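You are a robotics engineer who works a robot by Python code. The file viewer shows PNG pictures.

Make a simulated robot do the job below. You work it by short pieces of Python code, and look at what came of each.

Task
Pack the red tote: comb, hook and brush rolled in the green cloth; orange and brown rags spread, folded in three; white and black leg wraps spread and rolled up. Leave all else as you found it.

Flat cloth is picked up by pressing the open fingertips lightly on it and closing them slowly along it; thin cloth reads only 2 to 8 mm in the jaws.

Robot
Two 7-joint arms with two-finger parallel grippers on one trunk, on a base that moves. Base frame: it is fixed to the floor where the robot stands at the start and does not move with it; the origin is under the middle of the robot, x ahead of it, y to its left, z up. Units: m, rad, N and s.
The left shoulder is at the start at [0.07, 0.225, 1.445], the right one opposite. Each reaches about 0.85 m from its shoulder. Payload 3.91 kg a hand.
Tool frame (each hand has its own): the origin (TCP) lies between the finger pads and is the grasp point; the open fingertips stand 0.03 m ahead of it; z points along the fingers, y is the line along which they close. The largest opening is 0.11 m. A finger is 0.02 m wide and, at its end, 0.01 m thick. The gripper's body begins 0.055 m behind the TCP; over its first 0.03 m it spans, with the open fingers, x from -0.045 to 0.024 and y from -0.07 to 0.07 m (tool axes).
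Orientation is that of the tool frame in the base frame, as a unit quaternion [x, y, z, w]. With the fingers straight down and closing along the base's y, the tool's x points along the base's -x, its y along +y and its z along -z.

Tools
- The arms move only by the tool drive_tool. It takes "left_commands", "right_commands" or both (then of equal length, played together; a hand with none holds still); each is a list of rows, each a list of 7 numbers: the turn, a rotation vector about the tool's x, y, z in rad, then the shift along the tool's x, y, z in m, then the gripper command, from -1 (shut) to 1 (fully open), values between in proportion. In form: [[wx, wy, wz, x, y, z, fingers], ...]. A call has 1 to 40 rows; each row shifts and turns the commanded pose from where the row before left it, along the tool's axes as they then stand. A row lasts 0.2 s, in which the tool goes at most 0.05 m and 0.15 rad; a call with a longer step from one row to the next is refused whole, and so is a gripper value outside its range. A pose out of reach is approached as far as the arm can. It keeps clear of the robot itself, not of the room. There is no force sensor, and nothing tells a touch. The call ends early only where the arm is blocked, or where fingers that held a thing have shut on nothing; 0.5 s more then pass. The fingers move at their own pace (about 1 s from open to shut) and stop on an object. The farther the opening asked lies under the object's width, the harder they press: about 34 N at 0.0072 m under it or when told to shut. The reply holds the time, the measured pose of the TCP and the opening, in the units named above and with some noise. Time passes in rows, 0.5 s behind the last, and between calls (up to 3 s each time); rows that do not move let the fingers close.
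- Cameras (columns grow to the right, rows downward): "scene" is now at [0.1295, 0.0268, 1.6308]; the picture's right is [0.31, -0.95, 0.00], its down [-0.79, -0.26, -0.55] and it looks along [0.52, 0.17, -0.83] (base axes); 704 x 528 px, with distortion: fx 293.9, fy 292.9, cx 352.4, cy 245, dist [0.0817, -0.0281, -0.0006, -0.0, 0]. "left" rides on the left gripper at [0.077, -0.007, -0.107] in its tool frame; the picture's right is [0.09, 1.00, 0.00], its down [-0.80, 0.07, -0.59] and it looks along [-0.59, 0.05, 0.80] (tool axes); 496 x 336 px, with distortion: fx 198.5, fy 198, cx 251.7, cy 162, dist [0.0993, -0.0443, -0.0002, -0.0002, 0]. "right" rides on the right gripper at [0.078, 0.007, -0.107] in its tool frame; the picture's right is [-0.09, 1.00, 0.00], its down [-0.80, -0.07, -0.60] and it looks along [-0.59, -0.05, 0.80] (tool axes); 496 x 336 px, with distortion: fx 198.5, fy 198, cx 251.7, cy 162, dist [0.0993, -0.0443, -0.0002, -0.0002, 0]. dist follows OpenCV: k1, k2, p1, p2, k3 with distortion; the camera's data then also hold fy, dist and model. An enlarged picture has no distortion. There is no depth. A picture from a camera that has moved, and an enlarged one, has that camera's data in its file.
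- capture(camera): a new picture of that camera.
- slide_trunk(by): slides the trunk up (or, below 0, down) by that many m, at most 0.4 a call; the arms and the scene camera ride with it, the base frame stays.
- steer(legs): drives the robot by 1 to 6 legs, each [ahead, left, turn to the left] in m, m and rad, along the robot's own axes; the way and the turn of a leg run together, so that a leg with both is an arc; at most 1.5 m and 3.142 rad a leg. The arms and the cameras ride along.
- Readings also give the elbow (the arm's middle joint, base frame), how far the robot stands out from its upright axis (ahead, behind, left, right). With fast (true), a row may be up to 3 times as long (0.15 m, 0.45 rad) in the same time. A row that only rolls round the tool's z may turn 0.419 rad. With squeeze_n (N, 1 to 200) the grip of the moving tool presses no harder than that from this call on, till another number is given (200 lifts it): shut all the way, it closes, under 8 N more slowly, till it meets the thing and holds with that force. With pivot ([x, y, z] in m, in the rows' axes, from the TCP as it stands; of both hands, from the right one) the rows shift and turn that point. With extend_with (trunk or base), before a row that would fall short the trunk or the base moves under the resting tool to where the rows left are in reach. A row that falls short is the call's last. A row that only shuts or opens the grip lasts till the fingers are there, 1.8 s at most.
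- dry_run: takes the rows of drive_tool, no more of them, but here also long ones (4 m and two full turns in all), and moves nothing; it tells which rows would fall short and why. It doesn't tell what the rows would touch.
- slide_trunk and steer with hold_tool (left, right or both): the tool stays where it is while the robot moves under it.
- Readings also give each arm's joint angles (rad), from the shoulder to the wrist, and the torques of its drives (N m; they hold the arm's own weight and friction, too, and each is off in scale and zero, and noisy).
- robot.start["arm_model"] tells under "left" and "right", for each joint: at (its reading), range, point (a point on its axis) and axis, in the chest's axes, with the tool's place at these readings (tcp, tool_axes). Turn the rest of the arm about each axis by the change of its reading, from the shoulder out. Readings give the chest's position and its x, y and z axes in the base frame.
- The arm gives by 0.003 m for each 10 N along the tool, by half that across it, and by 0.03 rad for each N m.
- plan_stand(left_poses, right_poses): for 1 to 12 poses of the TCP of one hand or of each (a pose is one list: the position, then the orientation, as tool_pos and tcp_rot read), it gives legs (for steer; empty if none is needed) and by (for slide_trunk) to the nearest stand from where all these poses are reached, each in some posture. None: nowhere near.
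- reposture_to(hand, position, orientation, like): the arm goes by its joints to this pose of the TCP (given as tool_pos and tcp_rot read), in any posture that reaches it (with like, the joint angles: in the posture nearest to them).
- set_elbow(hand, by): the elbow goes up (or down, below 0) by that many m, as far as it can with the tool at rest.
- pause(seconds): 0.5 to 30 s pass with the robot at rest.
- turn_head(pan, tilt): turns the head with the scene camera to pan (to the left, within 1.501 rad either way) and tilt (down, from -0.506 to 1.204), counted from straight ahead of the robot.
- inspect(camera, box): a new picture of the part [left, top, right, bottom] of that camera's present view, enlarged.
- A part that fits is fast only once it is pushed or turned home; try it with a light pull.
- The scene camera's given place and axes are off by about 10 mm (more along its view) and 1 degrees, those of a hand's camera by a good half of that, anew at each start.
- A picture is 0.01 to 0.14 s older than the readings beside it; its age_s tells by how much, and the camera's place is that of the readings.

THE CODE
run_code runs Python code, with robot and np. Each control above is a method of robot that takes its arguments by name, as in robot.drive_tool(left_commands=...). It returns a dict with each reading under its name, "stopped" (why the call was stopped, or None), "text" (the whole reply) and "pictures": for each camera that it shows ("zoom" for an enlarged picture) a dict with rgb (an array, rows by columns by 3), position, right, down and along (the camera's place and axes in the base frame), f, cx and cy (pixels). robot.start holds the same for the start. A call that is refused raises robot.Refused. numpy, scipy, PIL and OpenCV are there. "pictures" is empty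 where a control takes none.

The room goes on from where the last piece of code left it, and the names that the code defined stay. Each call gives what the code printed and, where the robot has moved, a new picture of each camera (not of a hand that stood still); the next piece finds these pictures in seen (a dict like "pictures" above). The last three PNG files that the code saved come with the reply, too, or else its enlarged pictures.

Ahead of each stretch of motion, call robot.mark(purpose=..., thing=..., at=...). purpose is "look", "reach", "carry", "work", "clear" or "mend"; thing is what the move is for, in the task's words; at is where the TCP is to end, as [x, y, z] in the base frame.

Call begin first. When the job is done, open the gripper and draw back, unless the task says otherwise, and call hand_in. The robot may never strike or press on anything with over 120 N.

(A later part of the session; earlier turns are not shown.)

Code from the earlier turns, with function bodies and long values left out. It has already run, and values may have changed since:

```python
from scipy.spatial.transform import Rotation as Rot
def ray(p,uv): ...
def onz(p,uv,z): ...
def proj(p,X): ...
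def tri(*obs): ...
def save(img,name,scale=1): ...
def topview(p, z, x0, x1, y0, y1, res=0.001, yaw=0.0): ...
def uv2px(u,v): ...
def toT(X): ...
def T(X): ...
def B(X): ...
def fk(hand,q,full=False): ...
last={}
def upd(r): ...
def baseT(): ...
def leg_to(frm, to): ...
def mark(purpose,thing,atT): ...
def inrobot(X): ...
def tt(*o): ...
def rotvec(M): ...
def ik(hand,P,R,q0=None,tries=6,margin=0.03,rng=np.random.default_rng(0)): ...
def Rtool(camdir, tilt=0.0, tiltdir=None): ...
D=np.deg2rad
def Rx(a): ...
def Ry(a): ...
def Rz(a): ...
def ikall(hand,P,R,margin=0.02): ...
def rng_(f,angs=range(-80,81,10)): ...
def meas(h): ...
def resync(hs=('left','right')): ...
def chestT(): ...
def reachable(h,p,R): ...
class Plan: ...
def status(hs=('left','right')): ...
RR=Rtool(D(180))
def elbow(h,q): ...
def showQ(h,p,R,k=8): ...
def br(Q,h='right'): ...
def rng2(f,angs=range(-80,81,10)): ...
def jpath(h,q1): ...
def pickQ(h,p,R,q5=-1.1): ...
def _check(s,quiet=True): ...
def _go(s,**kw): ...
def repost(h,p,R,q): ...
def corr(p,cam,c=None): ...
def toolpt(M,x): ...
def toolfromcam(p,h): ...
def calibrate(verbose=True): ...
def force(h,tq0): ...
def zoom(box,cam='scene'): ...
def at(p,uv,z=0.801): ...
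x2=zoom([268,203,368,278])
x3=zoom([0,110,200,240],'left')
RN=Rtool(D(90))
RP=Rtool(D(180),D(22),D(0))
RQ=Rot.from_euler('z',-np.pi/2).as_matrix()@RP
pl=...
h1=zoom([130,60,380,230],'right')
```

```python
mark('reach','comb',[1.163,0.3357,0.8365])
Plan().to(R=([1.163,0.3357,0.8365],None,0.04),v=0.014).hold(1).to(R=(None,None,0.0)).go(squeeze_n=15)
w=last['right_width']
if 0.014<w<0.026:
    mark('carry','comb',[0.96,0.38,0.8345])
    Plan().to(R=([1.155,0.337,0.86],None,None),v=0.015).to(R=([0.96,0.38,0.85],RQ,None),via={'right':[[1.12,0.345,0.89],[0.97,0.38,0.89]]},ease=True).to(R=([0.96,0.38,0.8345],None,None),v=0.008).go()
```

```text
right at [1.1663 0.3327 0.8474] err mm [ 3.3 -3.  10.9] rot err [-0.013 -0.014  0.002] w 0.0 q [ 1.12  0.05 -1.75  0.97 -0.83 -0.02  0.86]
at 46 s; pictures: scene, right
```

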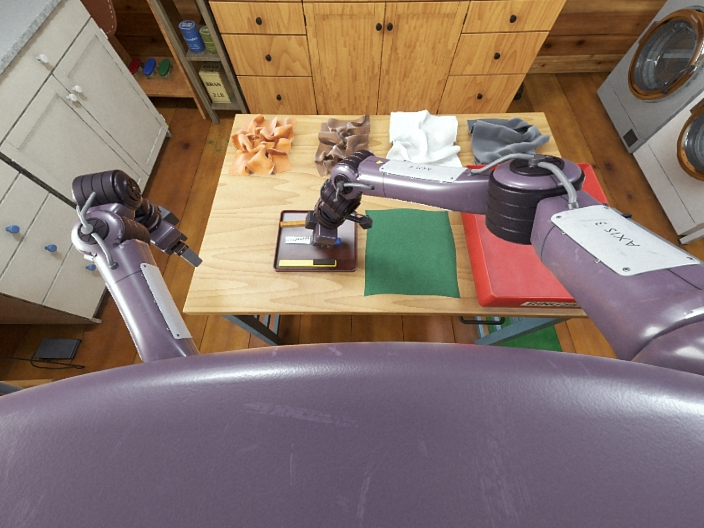

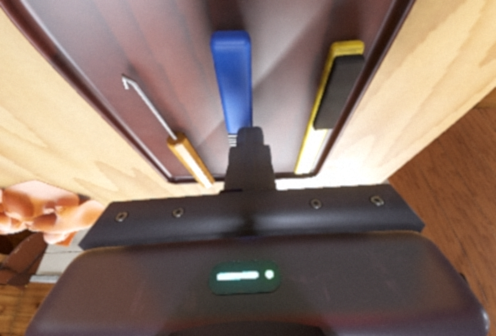

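```python
print(last)
h2=zoom([170,20,330,170],'right');save(h2['rgb'],'a.png')
x4=zoom([278,205,368,272]);save(x4['rgb'],'b.png')
```

```text
{'stopped': None, 'clock': 45.8, 'left_tool_pos': [1.3148, 0.7544, 0.9321], 'left_tcp_rot': [0.808, 0.589, -0.002, -0.002], 'left_width': 0.092, 'left_joint angles': [0.113, -0.035, 0.557, 1.756, -0.323, -1.85, -0.81], 'left_joint torques': [12.39, 4.35, -0.73, 10.5, -0.05, -0.14, 0.0], 'left_elbow': [1.073, 1.009, 1.048], 'right_tool_pos': [1.0447, 0.6161, 0.8474], 'right_tcp_rot': [-0.127, 0.972, 0.019, 0.197], 'right_width': 0.0, 'right_joint angles': [1.119, 0.047, -1.752, 0.974, -0.829, -0.017, 0.862], 'right_joint torques': [5.28, 0.0, -0.88, 0.02, -2.41, -0.64, 0.12], 'right_elbow': [0.699, 0.685, 1.21], 'trunk travel left (down, up)': [-0.84, 0.1], 'robot x, y, heading': [0.8228, 1.0711, -1.315], 'stands out': [0.55, 0.26, 0.46, 0.29], 'chest position': [0.827, 1.0665, 1.3447], 'chest axes': [[0.2545, -0.9671, -0.0019], [0.9671, 0.2545, -0.001], [0.0014, -0.0016, 1.0]], 'head pan, tilt': [0.0, 1.1], 'stopped in leg 1': "the robot was blocked (the scanner: something stands in the base's way); the commanded pose is now the measured one", 'cut short': 'leg 2', 'right hand out of reach, approached as far as the arm can': "row 7 (row 7: the arm would meet the robot's body; short by 0.007 m and 0.087 rad)", "left joints allow a turn about the tool's z of": [2.793, -0.175], "right joints allow a turn about the tool's z of": [3.142, -4.538]}
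at 46 s; pictures: a.png, b.png
```

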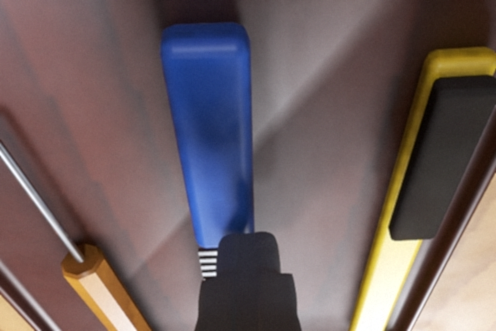

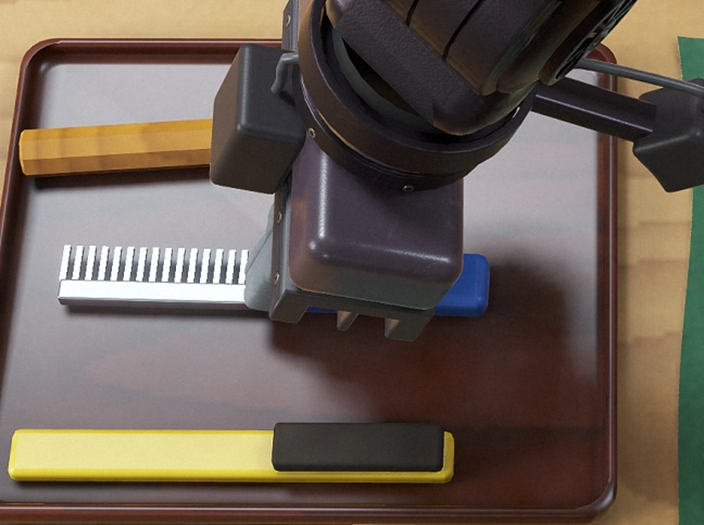

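```python
X1,e=tt((h2,(206,32)),(x4,(486,283)));print(X1,e)
a1,a2=at(h2,(192,248),.811),at(h2,(255,232),.811);print(a1,a2,at(x4,(60,292),.81),at(x4,(60,246),.81))
cu,cv=1.152,0.3275
RP=Rtool(D(180),D(12),D(0));RQ=Rot.from_euler('z',-np.pi/2).as_matrix()@RP
showQ('right',[cu,cv,0.836],RP,5)
mark('mend','comb',[cu,cv,0.835])
pl=Plan().to(R=([1.163,0.334,0.856],None,0.0),v=0.012).to(R=([cu-0.003,cv,0.858],RP,0.048),n=2).hold(3).to(R=([cu,cv,0.835],None,None),v=0.008)
pl.go()
h3=zoom([170,60,330,190],'right');save(h3['rgb'],'a.png')
```

```text
[1.1048 0.3281 0.8118] [0.0006, 0.0006]
[1.1809 0.3109 0.811 ] [1.1742 0.335  0.811 ] [1.2538 0.3282 0.81  ] [1.2555 0.3099 0.81  ]
[ 0.37 -0.32 -0.34  0.98 -0.16 -1.34 -0.98] [ 0.186 -0.127 -0.257]
[ 0.53 -0.2  -0.47  0.85 -0.78 -1.2  -0.3 ] [ 0.23  -0.158 -0.242]
[ 0.82 -0.11 -1.    0.69 -1.08 -0.7   0.3 ] [ 0.291 -0.178 -0.193]
[ 1.13 -0.11 -1.77  0.75 -0.99 -0.05  0.84] [ 0.332 -0.175 -0.129]
[ 1.43 -0.26 -2.52  0.94 -0.48  0.38  1.52] [ 0.348 -0.14  -0.056]
right at [1.153  0.3278 0.8355] err mm [1.  0.3 0.5] rot err [ 0.001 -0.001  0.001] w 0.0473 q [ 1.14 -0.09 -1.8   0.8  -0.97 -0.05  0.88]
at 48 s; pictures: scene, right, a.png
```

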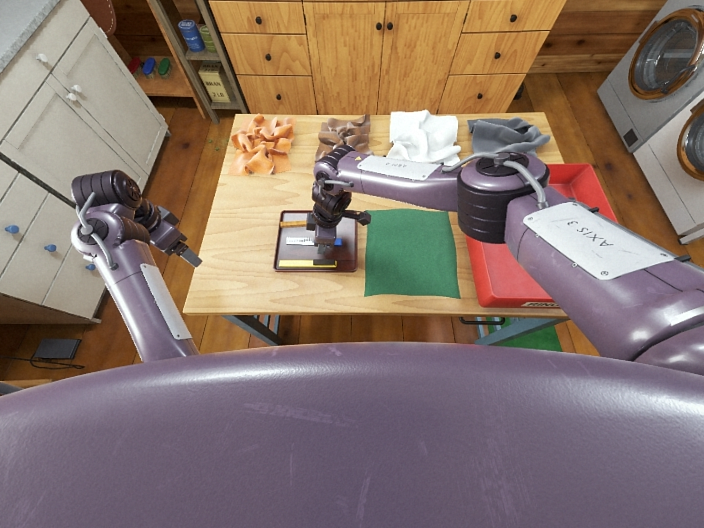

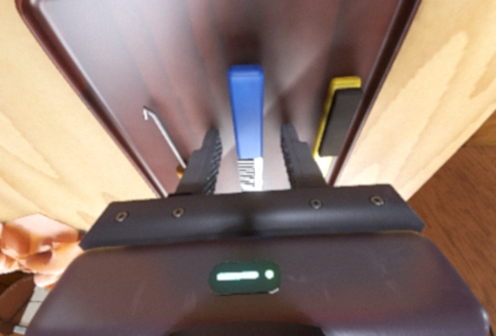

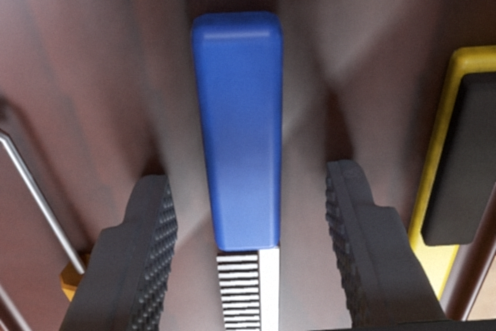

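```python
mark('reach','comb',[cu,cv,0.835])
r=Plan().to(R=(None,None,0.013)).go(squeeze_n=10);print(r['text'][:60],last['right_joint torques'])
h3=zoom([170,60,330,190],'right');save(h3['rgb'],'a.png')
```

```text
right at [1.153  0.3275 0.8354] err mm [ 1.  -0.   0.4] rot err [-0.002  0.004 -0.001] w 0.0226 q [ 1.14 -0.09 -1.8   0.8  -0.97 -0.05  0.89]
clock: 50.6
left_tool_pos: [1.315, 0.7538, 0.9319]
left_tcp_ [14.17, -2.68, 5.13, 2.52, 0.17, 0.18, 0.17]
at 51 s; pictures: scene, right, a.png
```

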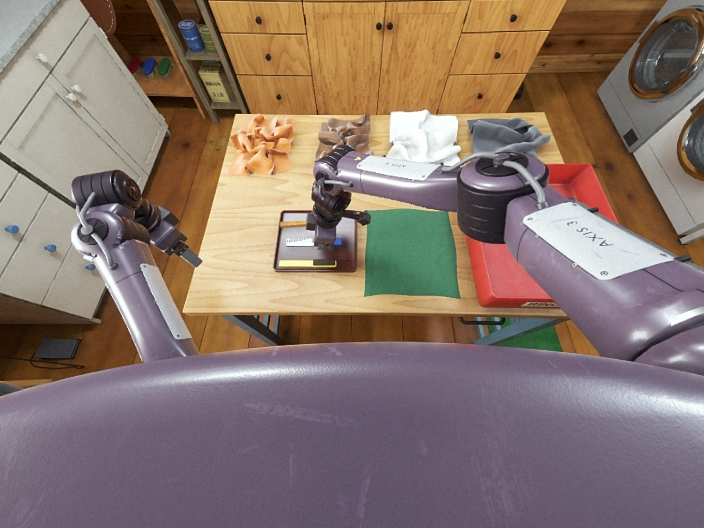

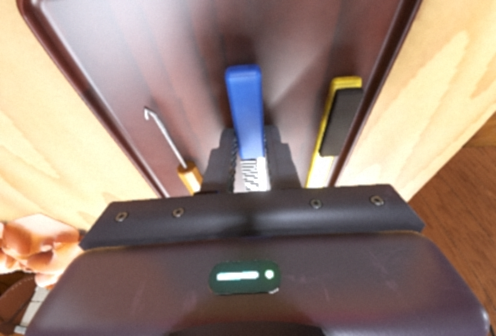

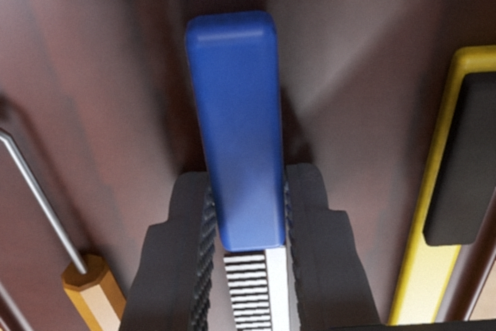

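```python
mark('carry','comb',[0.96,0.377,0.833])
Plan().to(R=([cu-0.004,cv+0.002,0.855],None,None),v=0.014).to(R=([0.96,0.377,0.846],RQ,None),via={'right':[[1.11,0.34,0.885],[0.97,0.377,0.885]]},ease=True).to(R=([0.96,0.377,0.833],None,None),v=0.007).go()
h3=zoom([150,40,350,190],'right');save(h3['rgb'],'a.png')
```

```text
right at [0.9599 0.3774 0.8333] err mm [-0.1  0.4  0.3] rot err [-0.001 -0.     0.002] w 0.0224 q [ 0.92  0.56 -1.54  1.54 -1.02 -0.69  2.33]
at 56 s; pictures: scene, right, a.png
```

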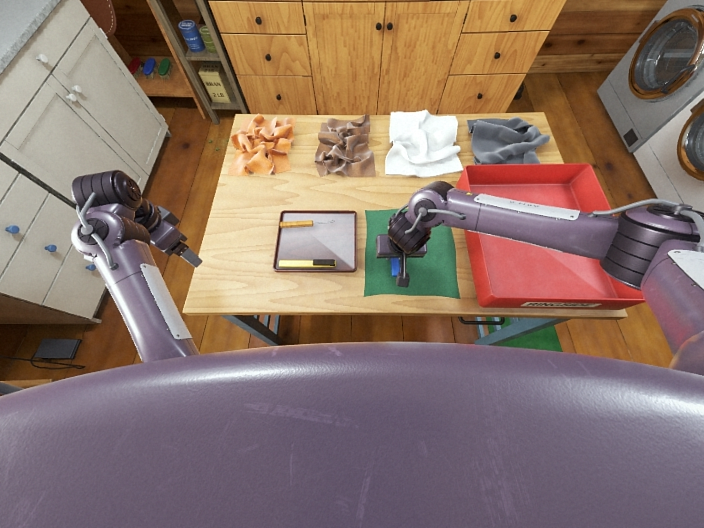

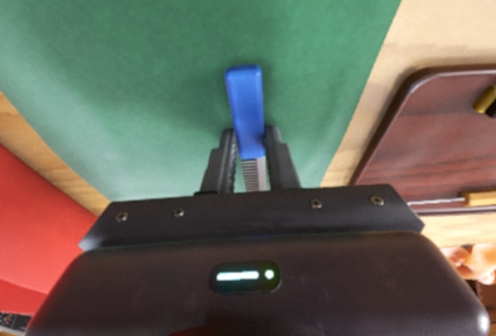

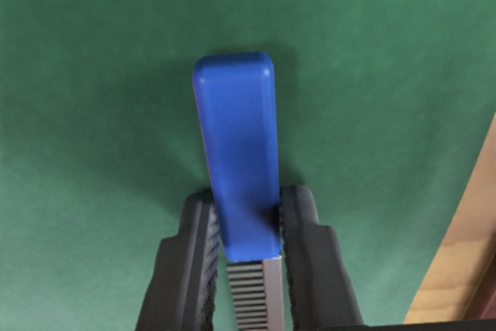

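```python
for a in (20,26,32,38):
    RP=Rtool(D(182.5),D(a),D(2.5));pp=np.array([1.203-0.025*np.sin(D(a)),0.2695,0.804+0.03*np.cos(D(a))+0.01*np.sin(D(a))]);print(a,pp);showQ('right',pp,RP,4)
```

```text
20 [1.1944 0.2695 0.8356]
none
26 [1.192  0.2695 0.8353]
[ 0.77 -0.37 -0.05  0.34 -0.39 -1.   -0.98] [ 0.274 -0.116 -0.187]
[ 0.8  -0.36 -0.09  0.3  -0.45 -0.96 -0.91] [ 0.281 -0.119 -0.181]
[ 1.13 -0.36 -2.4   0.28 -0.46  0.67  1.18] [ 0.31  -0.109 -0.13 ]
[ 1.19 -0.33 -2.53  0.4  -0.29  0.67  1.38] [ 0.32  -0.119 -0.119]
32 [1.1898 0.2695 0.8347]
[ 0.72 -0.38  0.11  0.39 -0.39 -1.02 -1.11] [ 0.266 -0.118 -0.196]
[ 0.81 -0.33 -0.02  0.24 -0.55 -0.89 -0.91] [ 0.286 -0.129 -0.18 ]
[ 1.14 -0.27 -2.27  0.38 -0.41  0.64  1.11] [ 0.32  -0.133 -0.131]
[ 1.2  -0.26 -2.53  0.48 -0.12  0.65  1.45] [ 0.328 -0.139 -0.119]
38 [1.1876 0.2695 0.8338]
[ 0.71 -0.38  0.27  0.38 -0.39 -1.02 -1.25] [ 0.265 -0.12  -0.199]
[ 0.8  -0.32  0.14  0.21 -0.54 -0.88 -1.04] [ 0.286 -0.135 -0.184]
[ 1.12 -0.2  -2.23  0.42 -0.3   0.66  1.11] [ 0.323 -0.151 -0.137]
[ 1.16 -0.21 -2.5   0.48 -0.    0.67  1.45] [ 0.327 -0.153 -0.129]
at 56 s; pictures: none, as the robot has not moved
```

```python
mark('clear','comb',[0.965,0.38,0.88])
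Plan().to(R=(None,None,0.034)).to(R=([0.962,0.383,0.86],None,0.038),v=0.02).to(R=([0.985,0.375,0.885],None,0.042)).go()
mark('reach','hook',[1.195,0.2695,0.835])
upd(robot.steer(legs=[[0,0.07,0]]));resync();print(baseT())
RP=Rtool(D(182.5),D(18),D(2.5))
showQ('right',[1.195,0.2695,0.835],RP,4)
Plan().to(R=([1.187,0.2695,0.862],RP,0.042),via={'right':[[1.15,0.29,0.89]]},ease=True).go()
h4=zoom([150,40,350,190],'right');save(h4['rgb'],'a.png')
x5=zoom([380,200,510,300]);save(x5['rgb'],'b.png')
```

```text
right at [0.9851 0.3752 0.8853] err mm [0.1 0.2 0.3] rot err [ 0.002 -0.001  0.   ] w 0.0424 q [ 0.96  0.52 -1.45  1.61 -1.24 -0.7   2.5 ]
[ 1.1333  0.8231 -1.57  ]
[ 0.56 -0.34 -0.07  0.73 -0.21 -1.25 -1.17] [ 0.233 -0.126 -0.229]
[ 0.71 -0.21 -0.3   0.54 -0.74 -1.05 -0.56] [ 0.272 -0.158 -0.208]
[ 1.12 -0.23 -1.81  0.32 -0.95  0.25  0.57] [ 0.324 -0.14  -0.128]
[ 1.33 -0.2  -2.5   0.68 -0.42  0.55  1.31] [ 0.346 -0.157 -0.084]
right at [1.1864 0.2698 0.8616] err mm [-0.6  0.3 -0.4] rot err [ 0.002  0.003 -0.002] w 0.0424 q [ 1.2  -0.04 -1.78  0.67 -0.96  0.15  0.7 ]
at 68 s; pictures: scene, right, left, a.png, b.png
```

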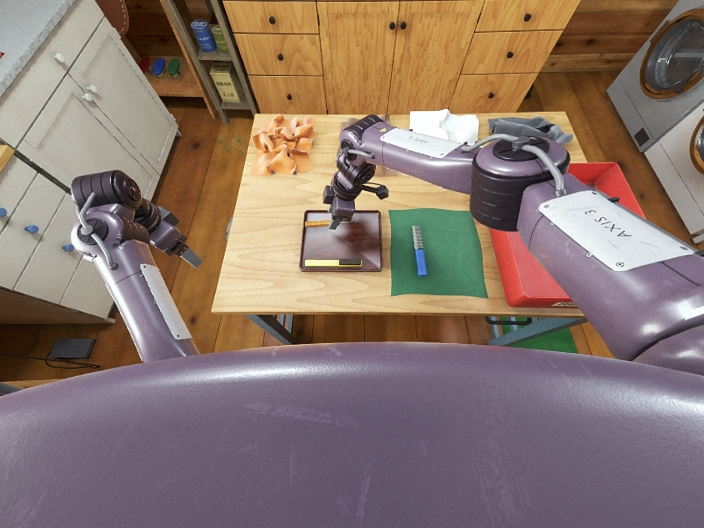

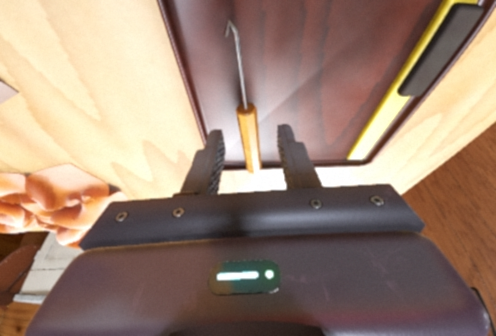

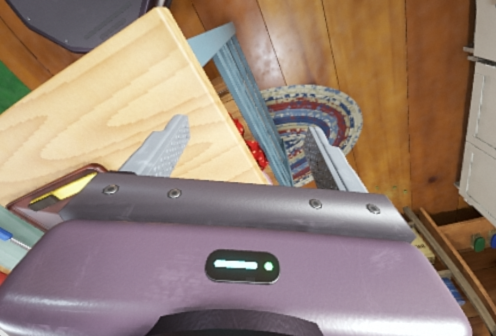

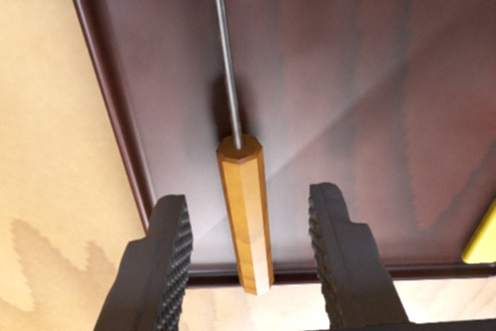

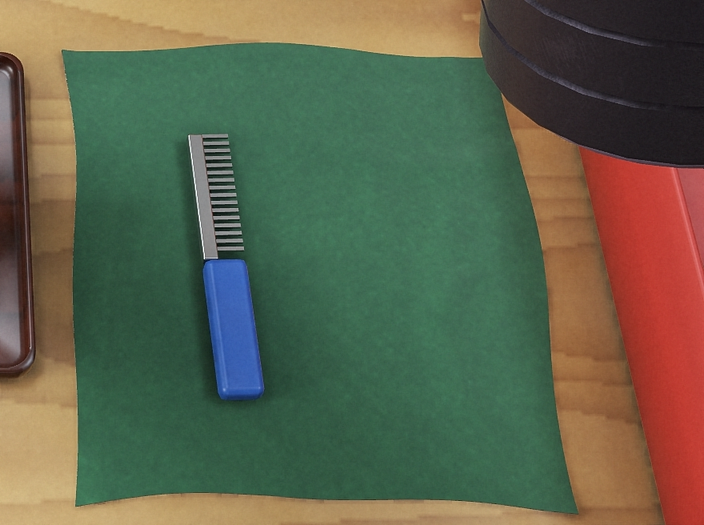

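```python
print('hook',at(h4,(238,147),.812),at(h4,(257,290),.814),at(h4,(217,152),.812),at(h4,(263,150),.812))
print('comb',[at(x5,uv,.808) for uv in [(188,135),(228,134),(244,249),(204,258)]],[at(x5,uv,.81) for uv in [(219,395),(264,395),(204,263),(248,263)]])
print('cloth',[at(x5,uv) for uv in [(62,50),(76,190),(75,506),(579,515),(548,290)]])
hv=at(h4,(244,185),.815)[1];print(hv)
Plan().to(R=([1.195,hv,0.8357],None,None),v=0.009).go()
Plan().to(R=(None,None,0.009)).go(squeeze_n=10)
h5=zoom([150,40,350,190],'right');save(h5['rgb'],'a.png')
```

```text
hook [1.1823 0.2672 0.812 ] [1.2753 0.2716 0.814 ] [1.1841 0.2594 0.812 ] [1.1842 0.2763 0.812 ]
comb [array([0.9722, 0.2785, 0.808 ]), array([0.9508, 0.2782, 0.808 ]), array([0.9504, 0.3468, 0.808 ]), array([0.9715, 0.3517, 0.808 ])] [array([0.9726, 0.4273, 0.81  ]), array([0.9506, 0.4276, 0.81  ]), array([0.9722, 0.3555, 0.81  ]), array([0.9498, 0.3558, 0.81  ])]
cloth [array([1.0349, 0.2187, 0.801 ]), array([1.0332, 0.3073, 0.801 ]), array([1.0457, 0.4796, 0.801 ]), array([0.8057, 0.487 , 0.801 ]), array([0.7959, 0.3688, 0.801 ])]
0.2685341004328744
right at [1.1946 0.2683 0.8357] err mm [-0.4 -0.2  0. ] rot err [-0.     0.003  0.   ] w 0.0424 q [ 1.14 -0.18 -1.85  0.43 -0.92  0.24  0.65]
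right at [1.1944 0.2682 0.8357] err mm [-0.6 -0.3  0. ] rot err [ 0.001 -0.003  0.002] w 0.0172 q [ 1.14 -0.17 -1.84  0.44 -0.92  0.24  0.64]
at 72 s; pictures: scene, right, a.png
```

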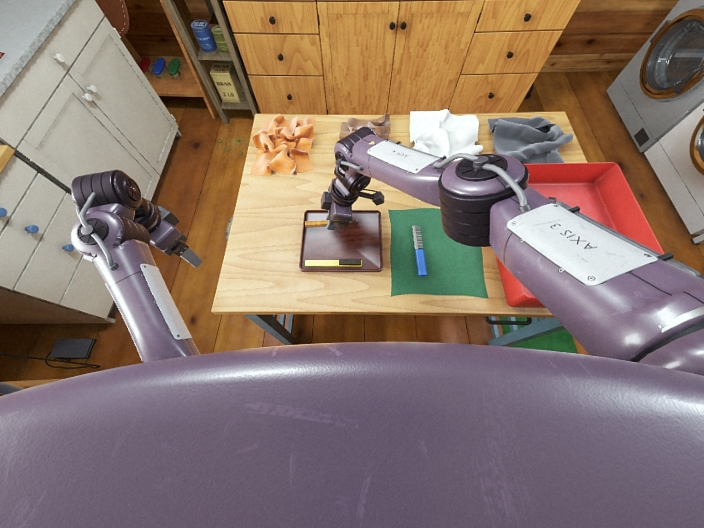

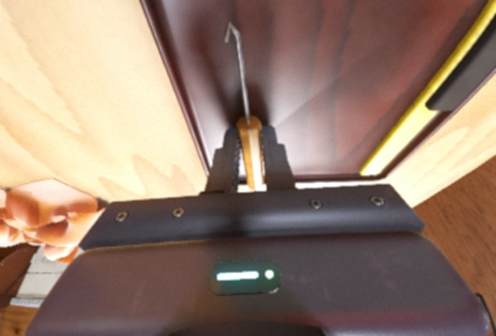

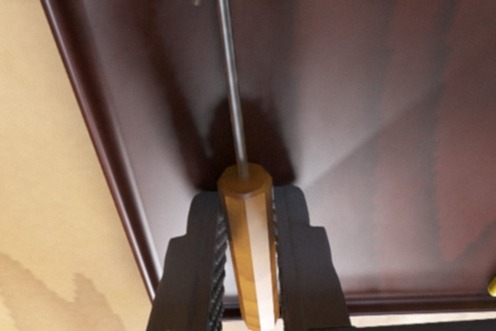

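```python
RQ=Rtool(D(90),D(18),D(-90))
mark('carry','hook',[0.9405,0.346,0.8405])
Plan().to(R=([1.189,0.270,0.856],None,None),v=0.014).to(R=([0.9405,0.346,0.856],RQ,None),via={'right':[[1.13,0.29,0.89],[0.96,0.346,0.89]]},ease=True).to(R=([0.9405,0.346,0.8405],None,None),v=0.008).go()
h6=zoom([150,40,350,190],'right');save(h6['rgb'],'a.png')
assert abs(meas('right')[0][2]-0.8405)<0.002 and last['right_width']>0.012
mark('clear','hook',[0.945,0.35,0.87])
Plan().to(R=(None,None,0.026)).to(R=([0.942,0.352,0.865],None,0.030),v=0.015).go()
RP=Rtool(D(179.3),D(12),D(-0.7))
mark('reach','brush',[1.155,0.3895,0.836])
Plan().to(R=([1.150,0.389,0.86],RP,0.034),via={'right':[[0.96,0.36,0.895],[1.12,0.389,0.895]]},ease=True).go()
h7=zoom([150,20,350,190],'right');save(h7['rgb'],'b.png')
x6=zoom([380,200,510,300]);save(x6['rgb'],'c.png')
```

```text
right at [0.9399 0.3467 0.8414] err mm [-0.6  0.7  0.9] rot err [-0.002 -0.001  0.002] w 0.0172 q [ 0.87  0.81 -1.48  1.61 -0.82 -0.66  2.07]
right at [0.9409 0.3518 0.8652] err mm [-1.1 -0.2  0.2] rot err [ 0.001 -0.001  0.003] w 0.0302 q [ 0.89  0.84 -1.45  1.69 -0.9  -0.67  2.13]
right at [1.1486 0.3891 0.8604] err mm [-1.4  0.1  0.4] rot err [ 0.001 -0.001 -0.003] w 0.033 q [ 1.1   0.3  -1.68  1.39 -1.04 -0.29  0.99]
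at 84 s; pictures: scene, right, a.png, b.png, c.png
```

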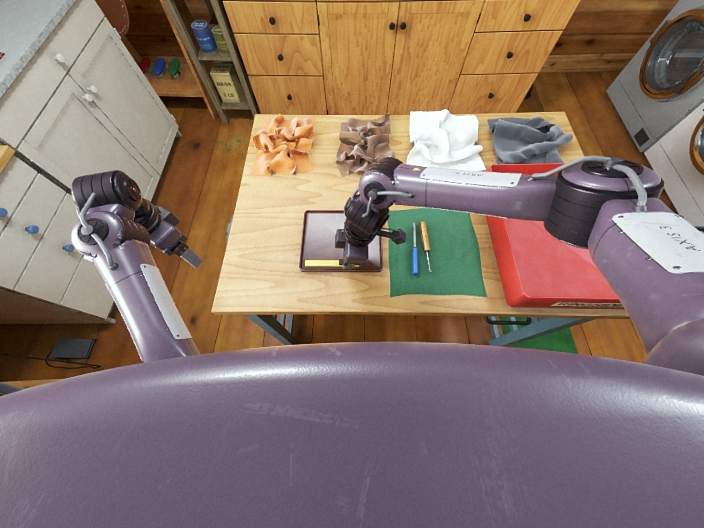

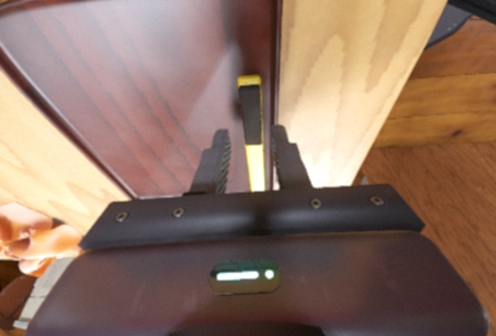

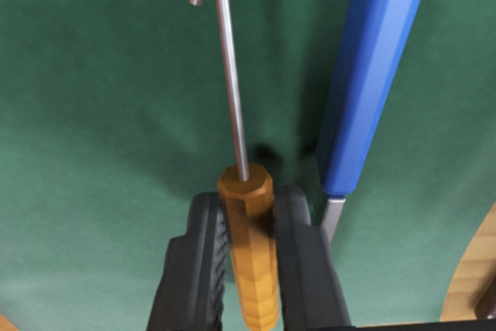

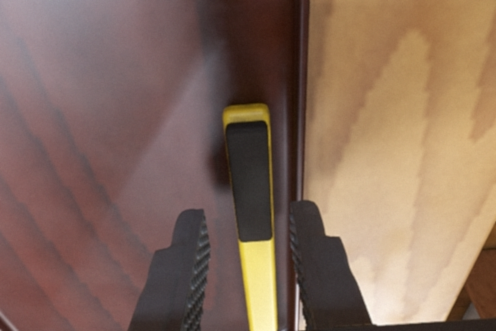

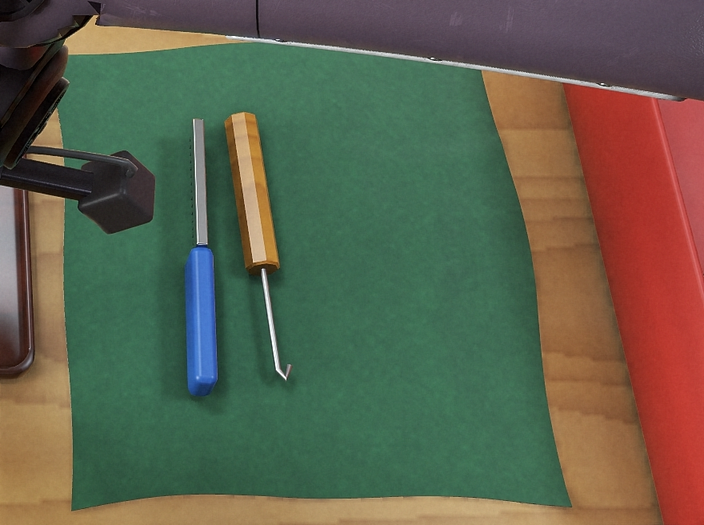

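```python
h8=zoom([225,60,305,170],'right');save(h8['rgb'],'a.png',1.5)
for z in(.806,.809,.812):
    print(z,'brush',[round(at(h7,uv,z)[1],4) for uv in [(222,110),(270,108),(240,255),(275,255)]],'rim',[round(at(h7,uv,z)[1],4) for uv in [(296,110),(301,110),(308,110)]])
print([at(x6,uv,.812) for uv in [(198,119),(202,244),(202,385),(240,116),(263,266),(286,378)]])
print([at(x6,uv) for uv in [(64,190),(72,510),(572,506),(540,320)]])
```

```text
0.806 brush [np.float64(0.3832), np.float64(0.4013), np.float64(0.3808), np.float64(0.3991)] rim [np.float64(0.411), np.float64(0.4129), np.float64(0.4156)]
0.809 brush [np.float64(0.3835), np.float64(0.4012), np.float64(0.3812), np.float64(0.3991)] rim [np.float64(0.4108), np.float64(0.4126), np.float64(0.4152)]
0.812 brush [np.float64(0.3838), np.float64(0.4012), np.float64(0.3815), np.float64(0.3991)] rim [np.float64(0.4105), np.float64(0.4123), np.float64(0.4149)]
[array([0.9663, 0.2706, 0.812 ]), array([0.9721, 0.3453, 0.812 ]), array([0.9803, 0.4226, 0.812 ]), array([0.9436, 0.269 , 0.812 ]), array([0.9424, 0.3583, 0.812 ]), array([0.9387, 0.4194, 0.812 ])]
[array([1.0392, 0.3068, 0.801 ]), array([1.0469, 0.4815, 0.801 ]), array([0.8074, 0.4825, 0.801 ]), array([0.8027, 0.3853, 0.801 ])]
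at 84 s; pictures: a.png
```

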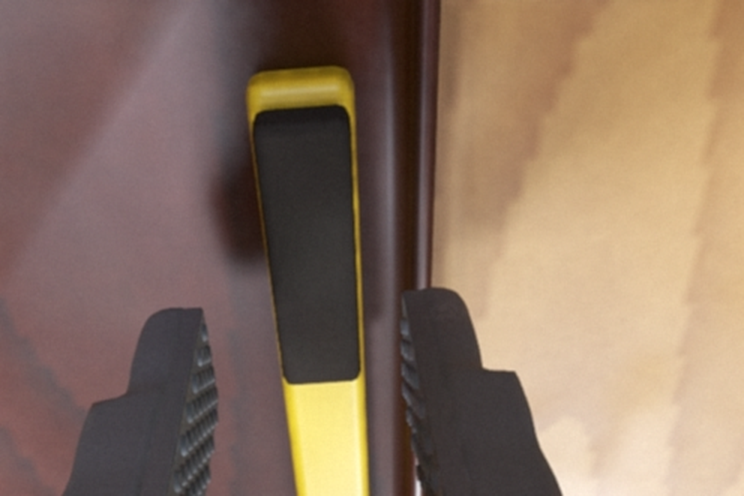

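```python
mark('reach','brush',[1.16,0.376,0.8357])
pl=Plan().to(R=([1.16,0.383,0.848],None,0.04),v=0.01).to(R=([1.16,0.383,0.843],None,None),v=0.005).hold(1).to(R=([1.16,0.372,0.843],None,None),v=0.006).hold(1).to(R=([1.16,0.3765,0.842],None,None)).to(R=([1.16,0.3765,0.8357],None,None),v=0.004)
pl.go()
h8=zoom([190,60,320,170],'right');save(h8['rgb'],'a.png')
if abs(meas('right')[0][2]-0.8357)<0.0012:
    Plan().to(R=(None,None,0.009)).go(squeeze_n=10)
    h8=zoom([190,60,320,170],'right');save(h8['rgb'],'b.png')
```

```text
right at [1.159  0.3762 0.8359] err mm [-1.  -0.3  0.2] rot err [ 0.001 -0.001 -0.003] w 0.04 q [ 1.07  0.23 -1.7   1.24 -0.99 -0.26  0.93]
right at [1.1596 0.3769 0.8359] err mm [-0.4  0.4  0.2] rot err [ 0.002 -0.003 -0.001] w 0.0185 q [ 1.07  0.23 -1.7   1.24 -0.99 -0.26  0.92]
at 89 s; pictures: scene, right, a.png, b.png
```

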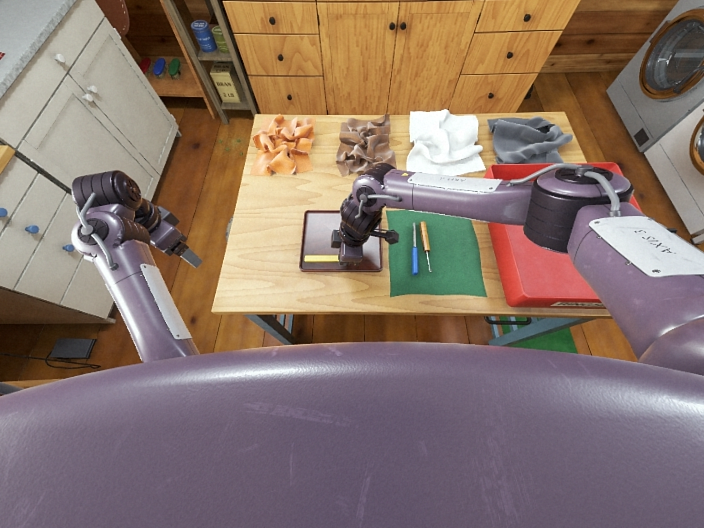

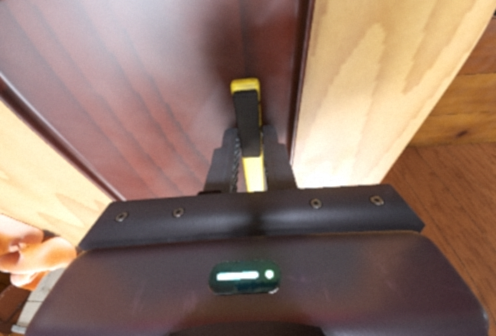

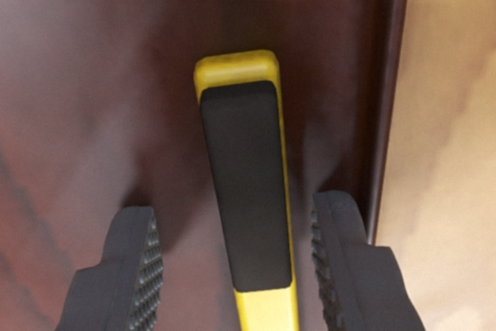

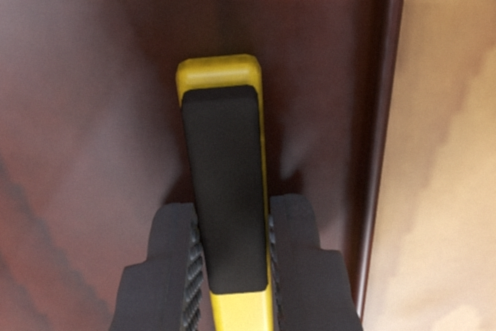

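```python
RQ=Rtool(D(90),D(12),D(-90))
mark('carry','brush',[0.914,0.377,0.8345])
Plan().to(R=([1.156,0.376,0.858],None,None),v=0.014).to(R=([0.914,0.377,0.86],RQ,None),via={'right':[[1.11,0.376,0.90],[0.93,0.377,0.90]]},ease=True).to(R=([0.914,0.377,0.8345],None,None),v=0.009).go()
assert abs(meas('right')[0][2]-0.8345)<0.003 and last['right_width']>0.012
mark('work','comb, hook and brush',[0.943,0.345,0.836])
RN=Rtool(D(90))
Plan().to(R=(None,None,0.025)).to(R=([0.914,0.378,0.862],None,0.03),v=0.014).to(R=([0.943,0.345,0.866],RN,0.105),n=4).go()
h9=zoom([100,20,400,200],'right');save(h9['rgb'],'a.png',1.4)
```

```text
right at [0.9133 0.3769 0.8343] err mm [-0.7 -0.1 -0.2] rot err [ 0.002 -0.001  0.   ] w 0.0185 q [ 0.87  0.87 -1.49  1.63 -0.9  -0.58  2.1 ]
right at [0.9423 0.3446 0.866 ] err mm [-0.7 -0.4  0. ] rot err [-0.001 -0.006  0.002] w 0.1048 q [ 0.99  0.65 -1.4   1.38 -1.27 -0.4   2.2 ]
at 96 s; pictures: scene, right, a.png
```

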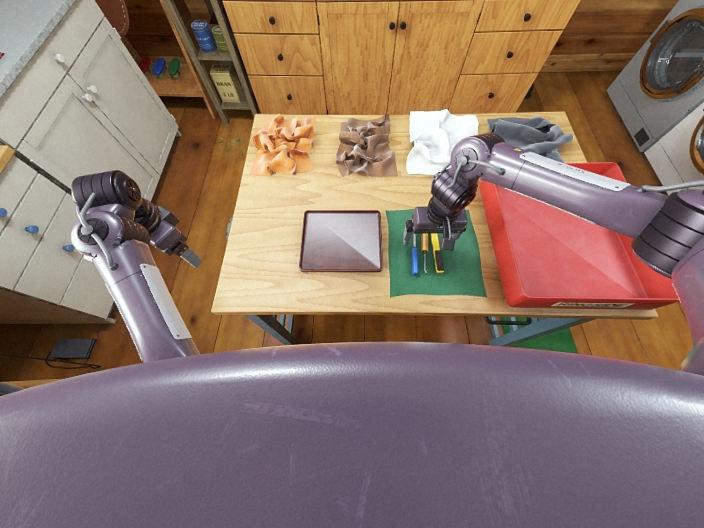

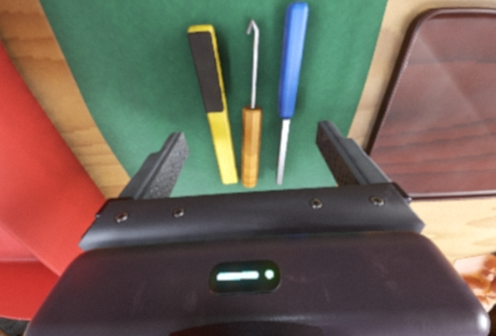

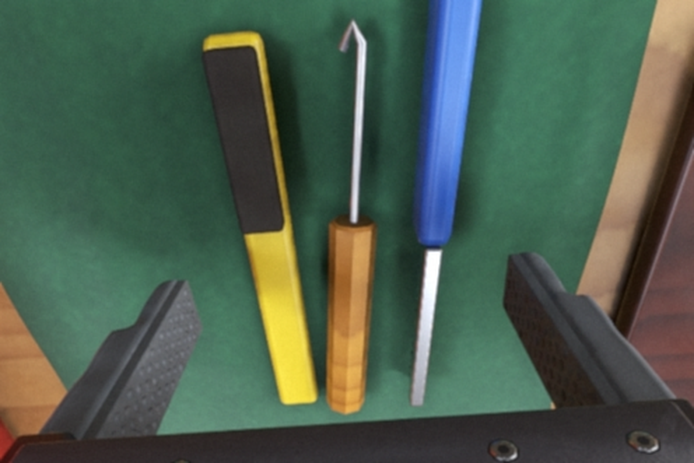

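```python
mark('work','comb, hook and brush',[0.934,0.356,0.835])
Plan().to(R=([0.942,0.356,0.835],None,0.095),v=0.011).to(R=([0.934,0.356,0.835],None,0.05),n=6).hold(2).go(squeeze_n=5)
h9=zoom([130,20,370,200],'right');save(h9['rgb'],'a.png',1.2)
mark('reach','green cloth',[1.024,0.35,0.83])
Plan().to(R=(None,None,0.062)).to(R=([0.936,0.356,0.865],None,0.062),v=0.016).to(R=([1.024,0.35,0.85],None,0.04),via={'right':[[0.96,0.354,0.875],[1.02,0.35,0.875]]},v=0.03).go(squeeze_n=20)
h10=zoom([60,20,400,200],'right');save(h10['rgb'],'b.png',1.4)
x6=zoom([380,200,510,300]);save(x6['rgb'],'c.png')
```

```text
right at [0.933  0.3567 0.835 ] err mm [-1.   0.7  0. ] rot err [ 0.002 -0.003  0.002] w 0.0679 q [ 0.94  0.66 -1.42  1.35 -1.19 -0.42  2.14]
right at [1.0236 0.35   0.8498] err mm [-0.4  0.  -0.2] rot err [0.003 0.002 0.002] w 0.0408 q [ 0.99  0.44 -1.44  1.27 -1.28 -0.46  2.3 ]
at 101 s; pictures: scene, right, a.png, b.png, c.png
```

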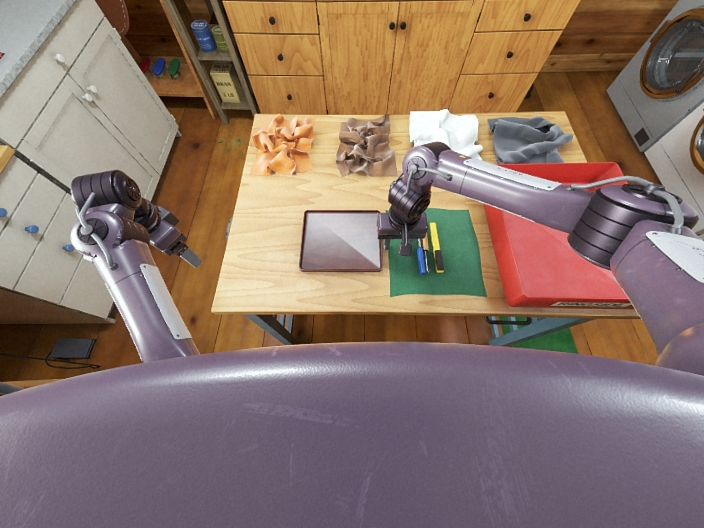

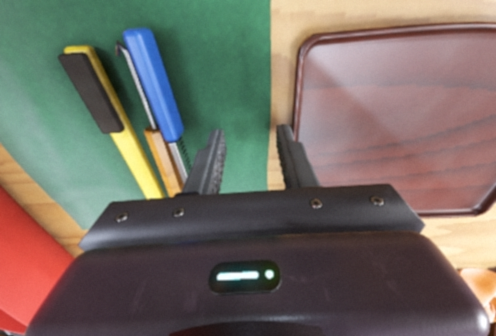

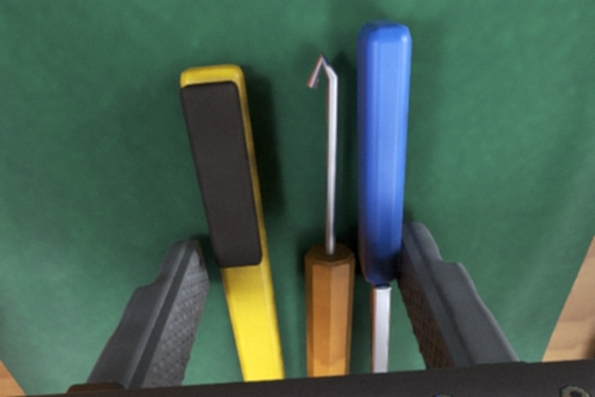

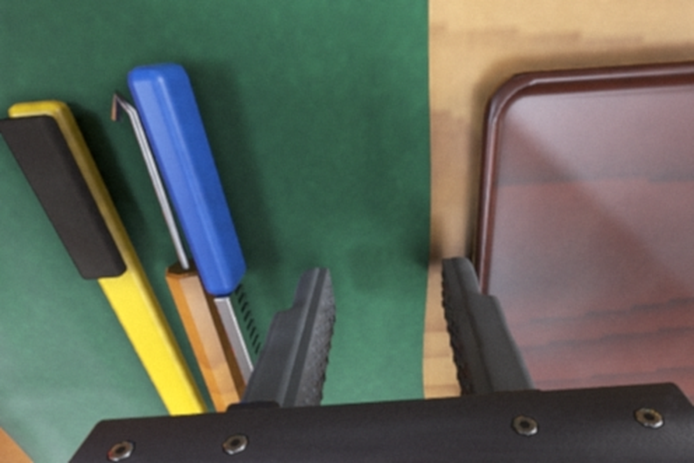

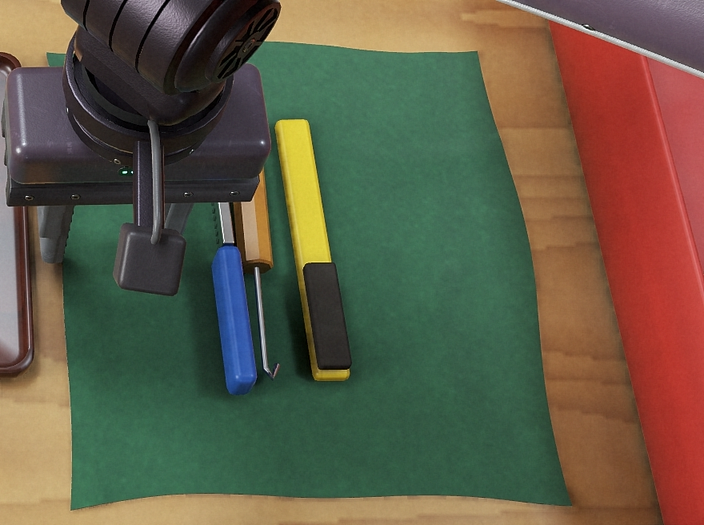

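```python
mark('reach','green cloth',[1.016,0.35,0.8296])
Plan().to(R=([1.0235,0.35,0.8296],None,0.04),v=0.007).hold(1).to(R=([1.016,0.35,0.8296],None,0.0),n=8).hold(2).go(squeeze_n=25)
h10=zoom([130,40,370,200],'right');save(h10['rgb'],'b.png',1.4)
```

```text
right at [1.0166 0.3496 0.8311] err mm [ 0.6 -0.4  1.5] rot err [ 0.003  0.002 -0.001] w 0.0021 q [ 0.96  0.44 -1.45  1.23 -1.22 -0.46  2.25]
at 106 s; pictures: scene, right, b.png
```

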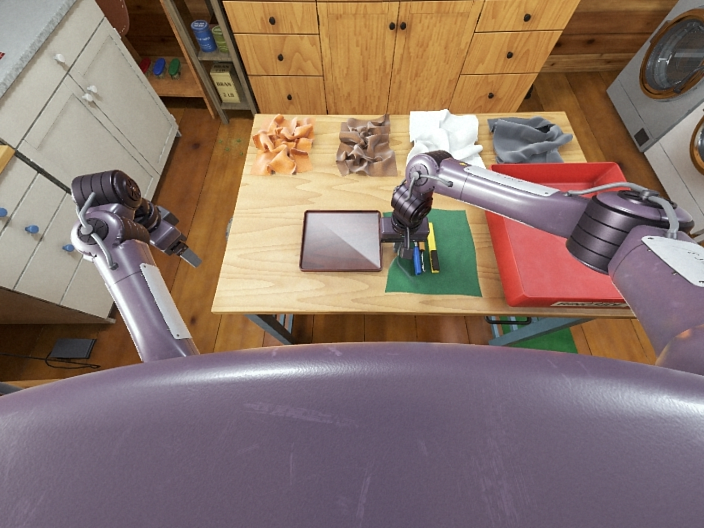

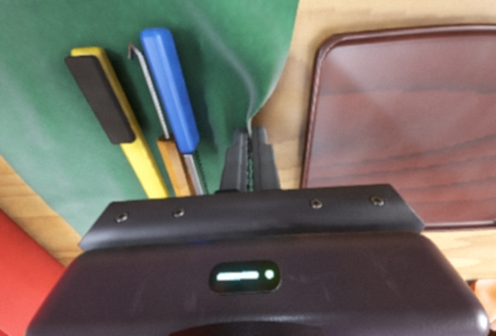

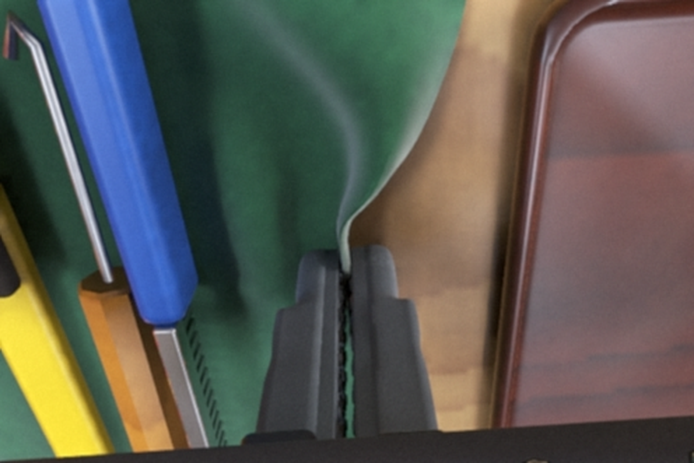

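```python
def tipP(u,v,z,R): return np.array([u,v,z])-0.03*R[:,2]
def RS(a): return Rtool(D(90),D(a),D(0))     # a>0: fingers point toward +u (hand leans toward the tote)
mark('work','green cloth',[0.95,0.35,0.88])
R1=RS(22)
Plan().to(R=(tipP(0.968,0.35,0.85,R1),R1,None),via={'right':[tipP(1.012,0.35,0.845,RS(10))]},v=0.012).go()
h10=zoom([60,0,440,200],'right');save(h10['rgb'],'a.png',1.4)
x6=zoom([370,200,500,300]);save(x6['rgb'],'b.png')
```

```text
right at [0.9552 0.3506 0.8778] err mm [-1.5  0.6 -0. ] rot err [-0.001 -0.     0.001] w 0.0021 q [ 0.88  0.81 -1.28  1.45 -1.08 -0.08  2.03]
at 108 s; pictures: scene, right, a.png, b.png
```

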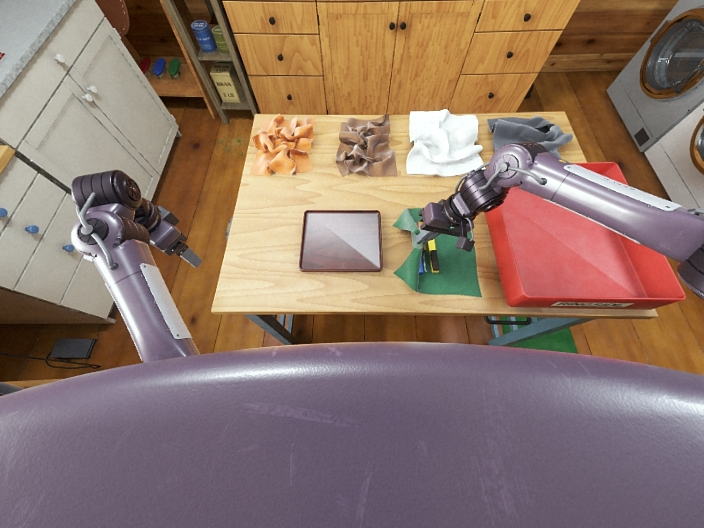

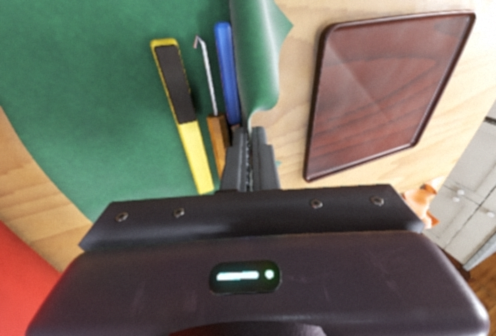

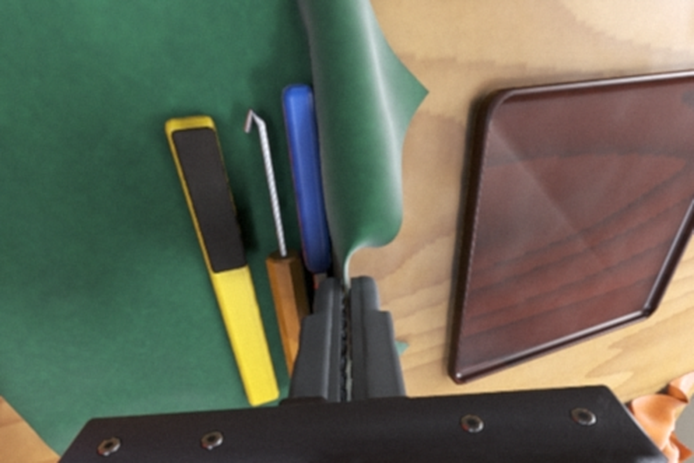

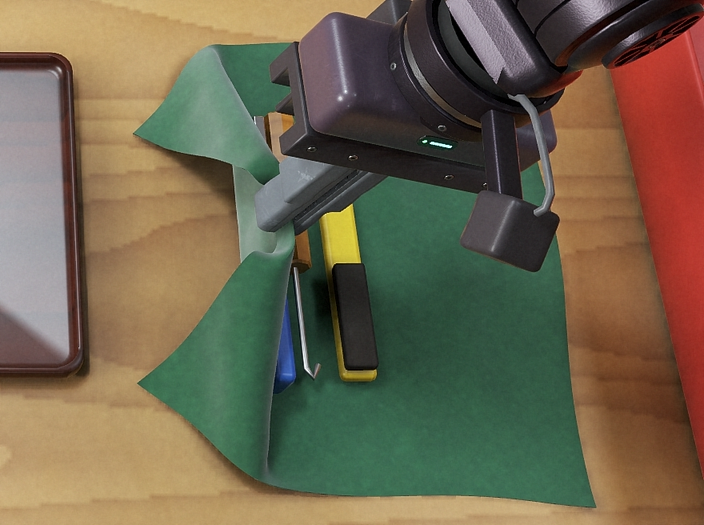

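```python
mark('work','green cloth',[0.905,0.35,0.85])
R1=RS(42)
Plan().to(R=(tipP(0.925,0.35,0.83,R1),R1,None),via={'right':[tipP(0.935,0.35,0.85,RS(32))]},v=0.012).go()
h10=zoom([60,0,440,200],'right');save(h10['rgb'],'a.png',1.4)
x6=zoom([370,200,500,300]);save(x6['rgb'],'b.png')
```

```text
right at [0.9045 0.3506 0.8521] err mm [-0.4  0.6 -0.2] rot err [0.002 0.001 0.001] w 0.0021 q [ 0.77  0.86 -1.24  1.16 -0.98  0.4   1.71]
at 109 s; pictures: scene, right, a.png, b.png
```

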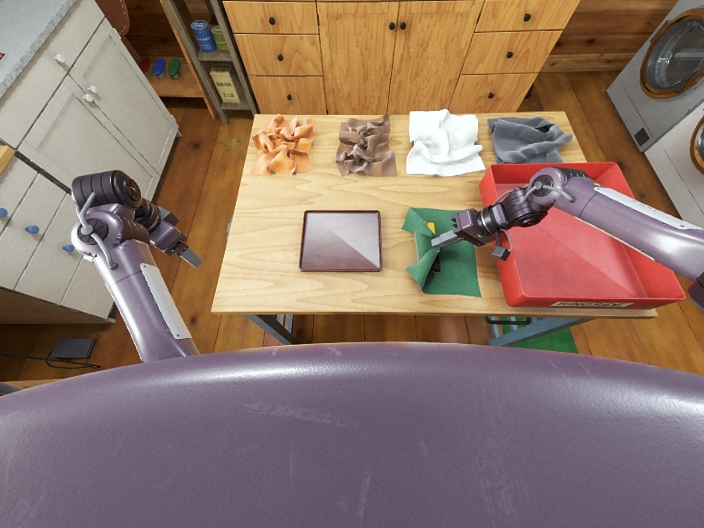

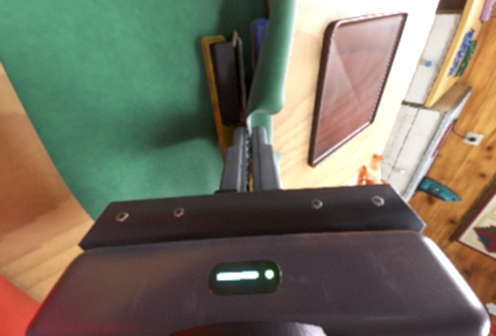

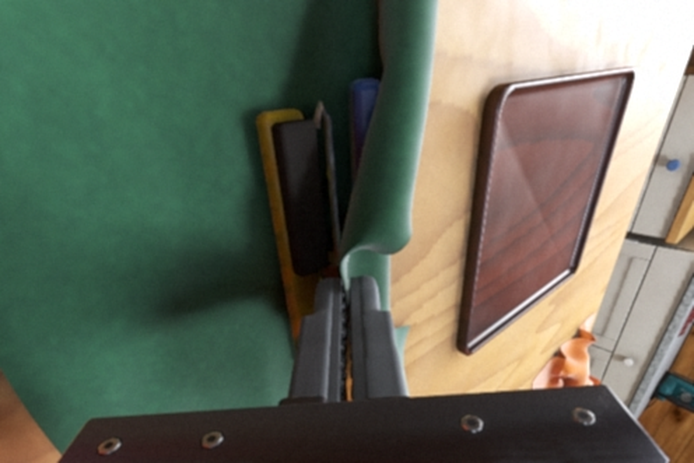

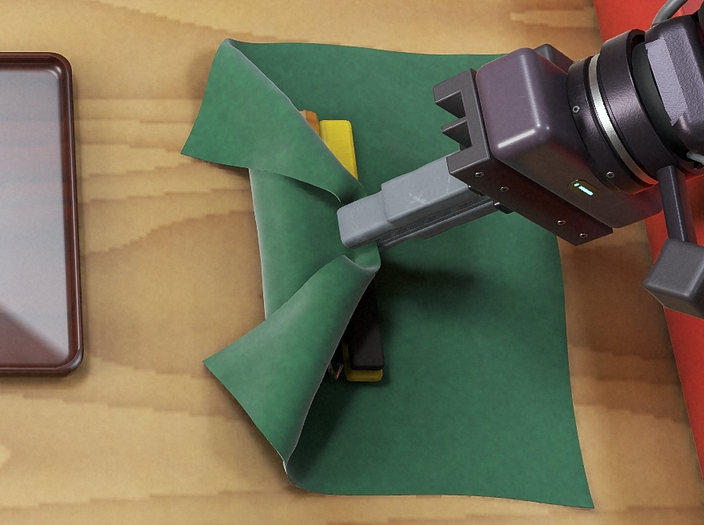

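```python
mark('clear','green cloth',[0.88,0.36,0.89])
p=tipP(0.917,0.35,0.826,R1)
Plan().to(R=(p,None,None),v=0.006).to(R=(None,None,0.016)).to(R=(p+[-0.022,0,0.012],None,0.022),v=0.009).to(R=([0.885,0.36,0.90],RS(30),0.04),v=0.025).go()
h10=zoom([100,0,440,200],'right');save(h10['rgb'],'a.png',1.4)
x6=zoom([370,200,500,300]);save(x6['rgb'],'b.png')
```

```text
right at [0.8844 0.3609 0.9003] err mm [-0.6  0.9  0.3] rot err [ 0.006  0.001 -0.002] w 0.04 q [ 0.86  1.01 -1.24  1.45 -1.06  0.18  1.89]
at 113 s; pictures: scene, right, a.png, b.png
```

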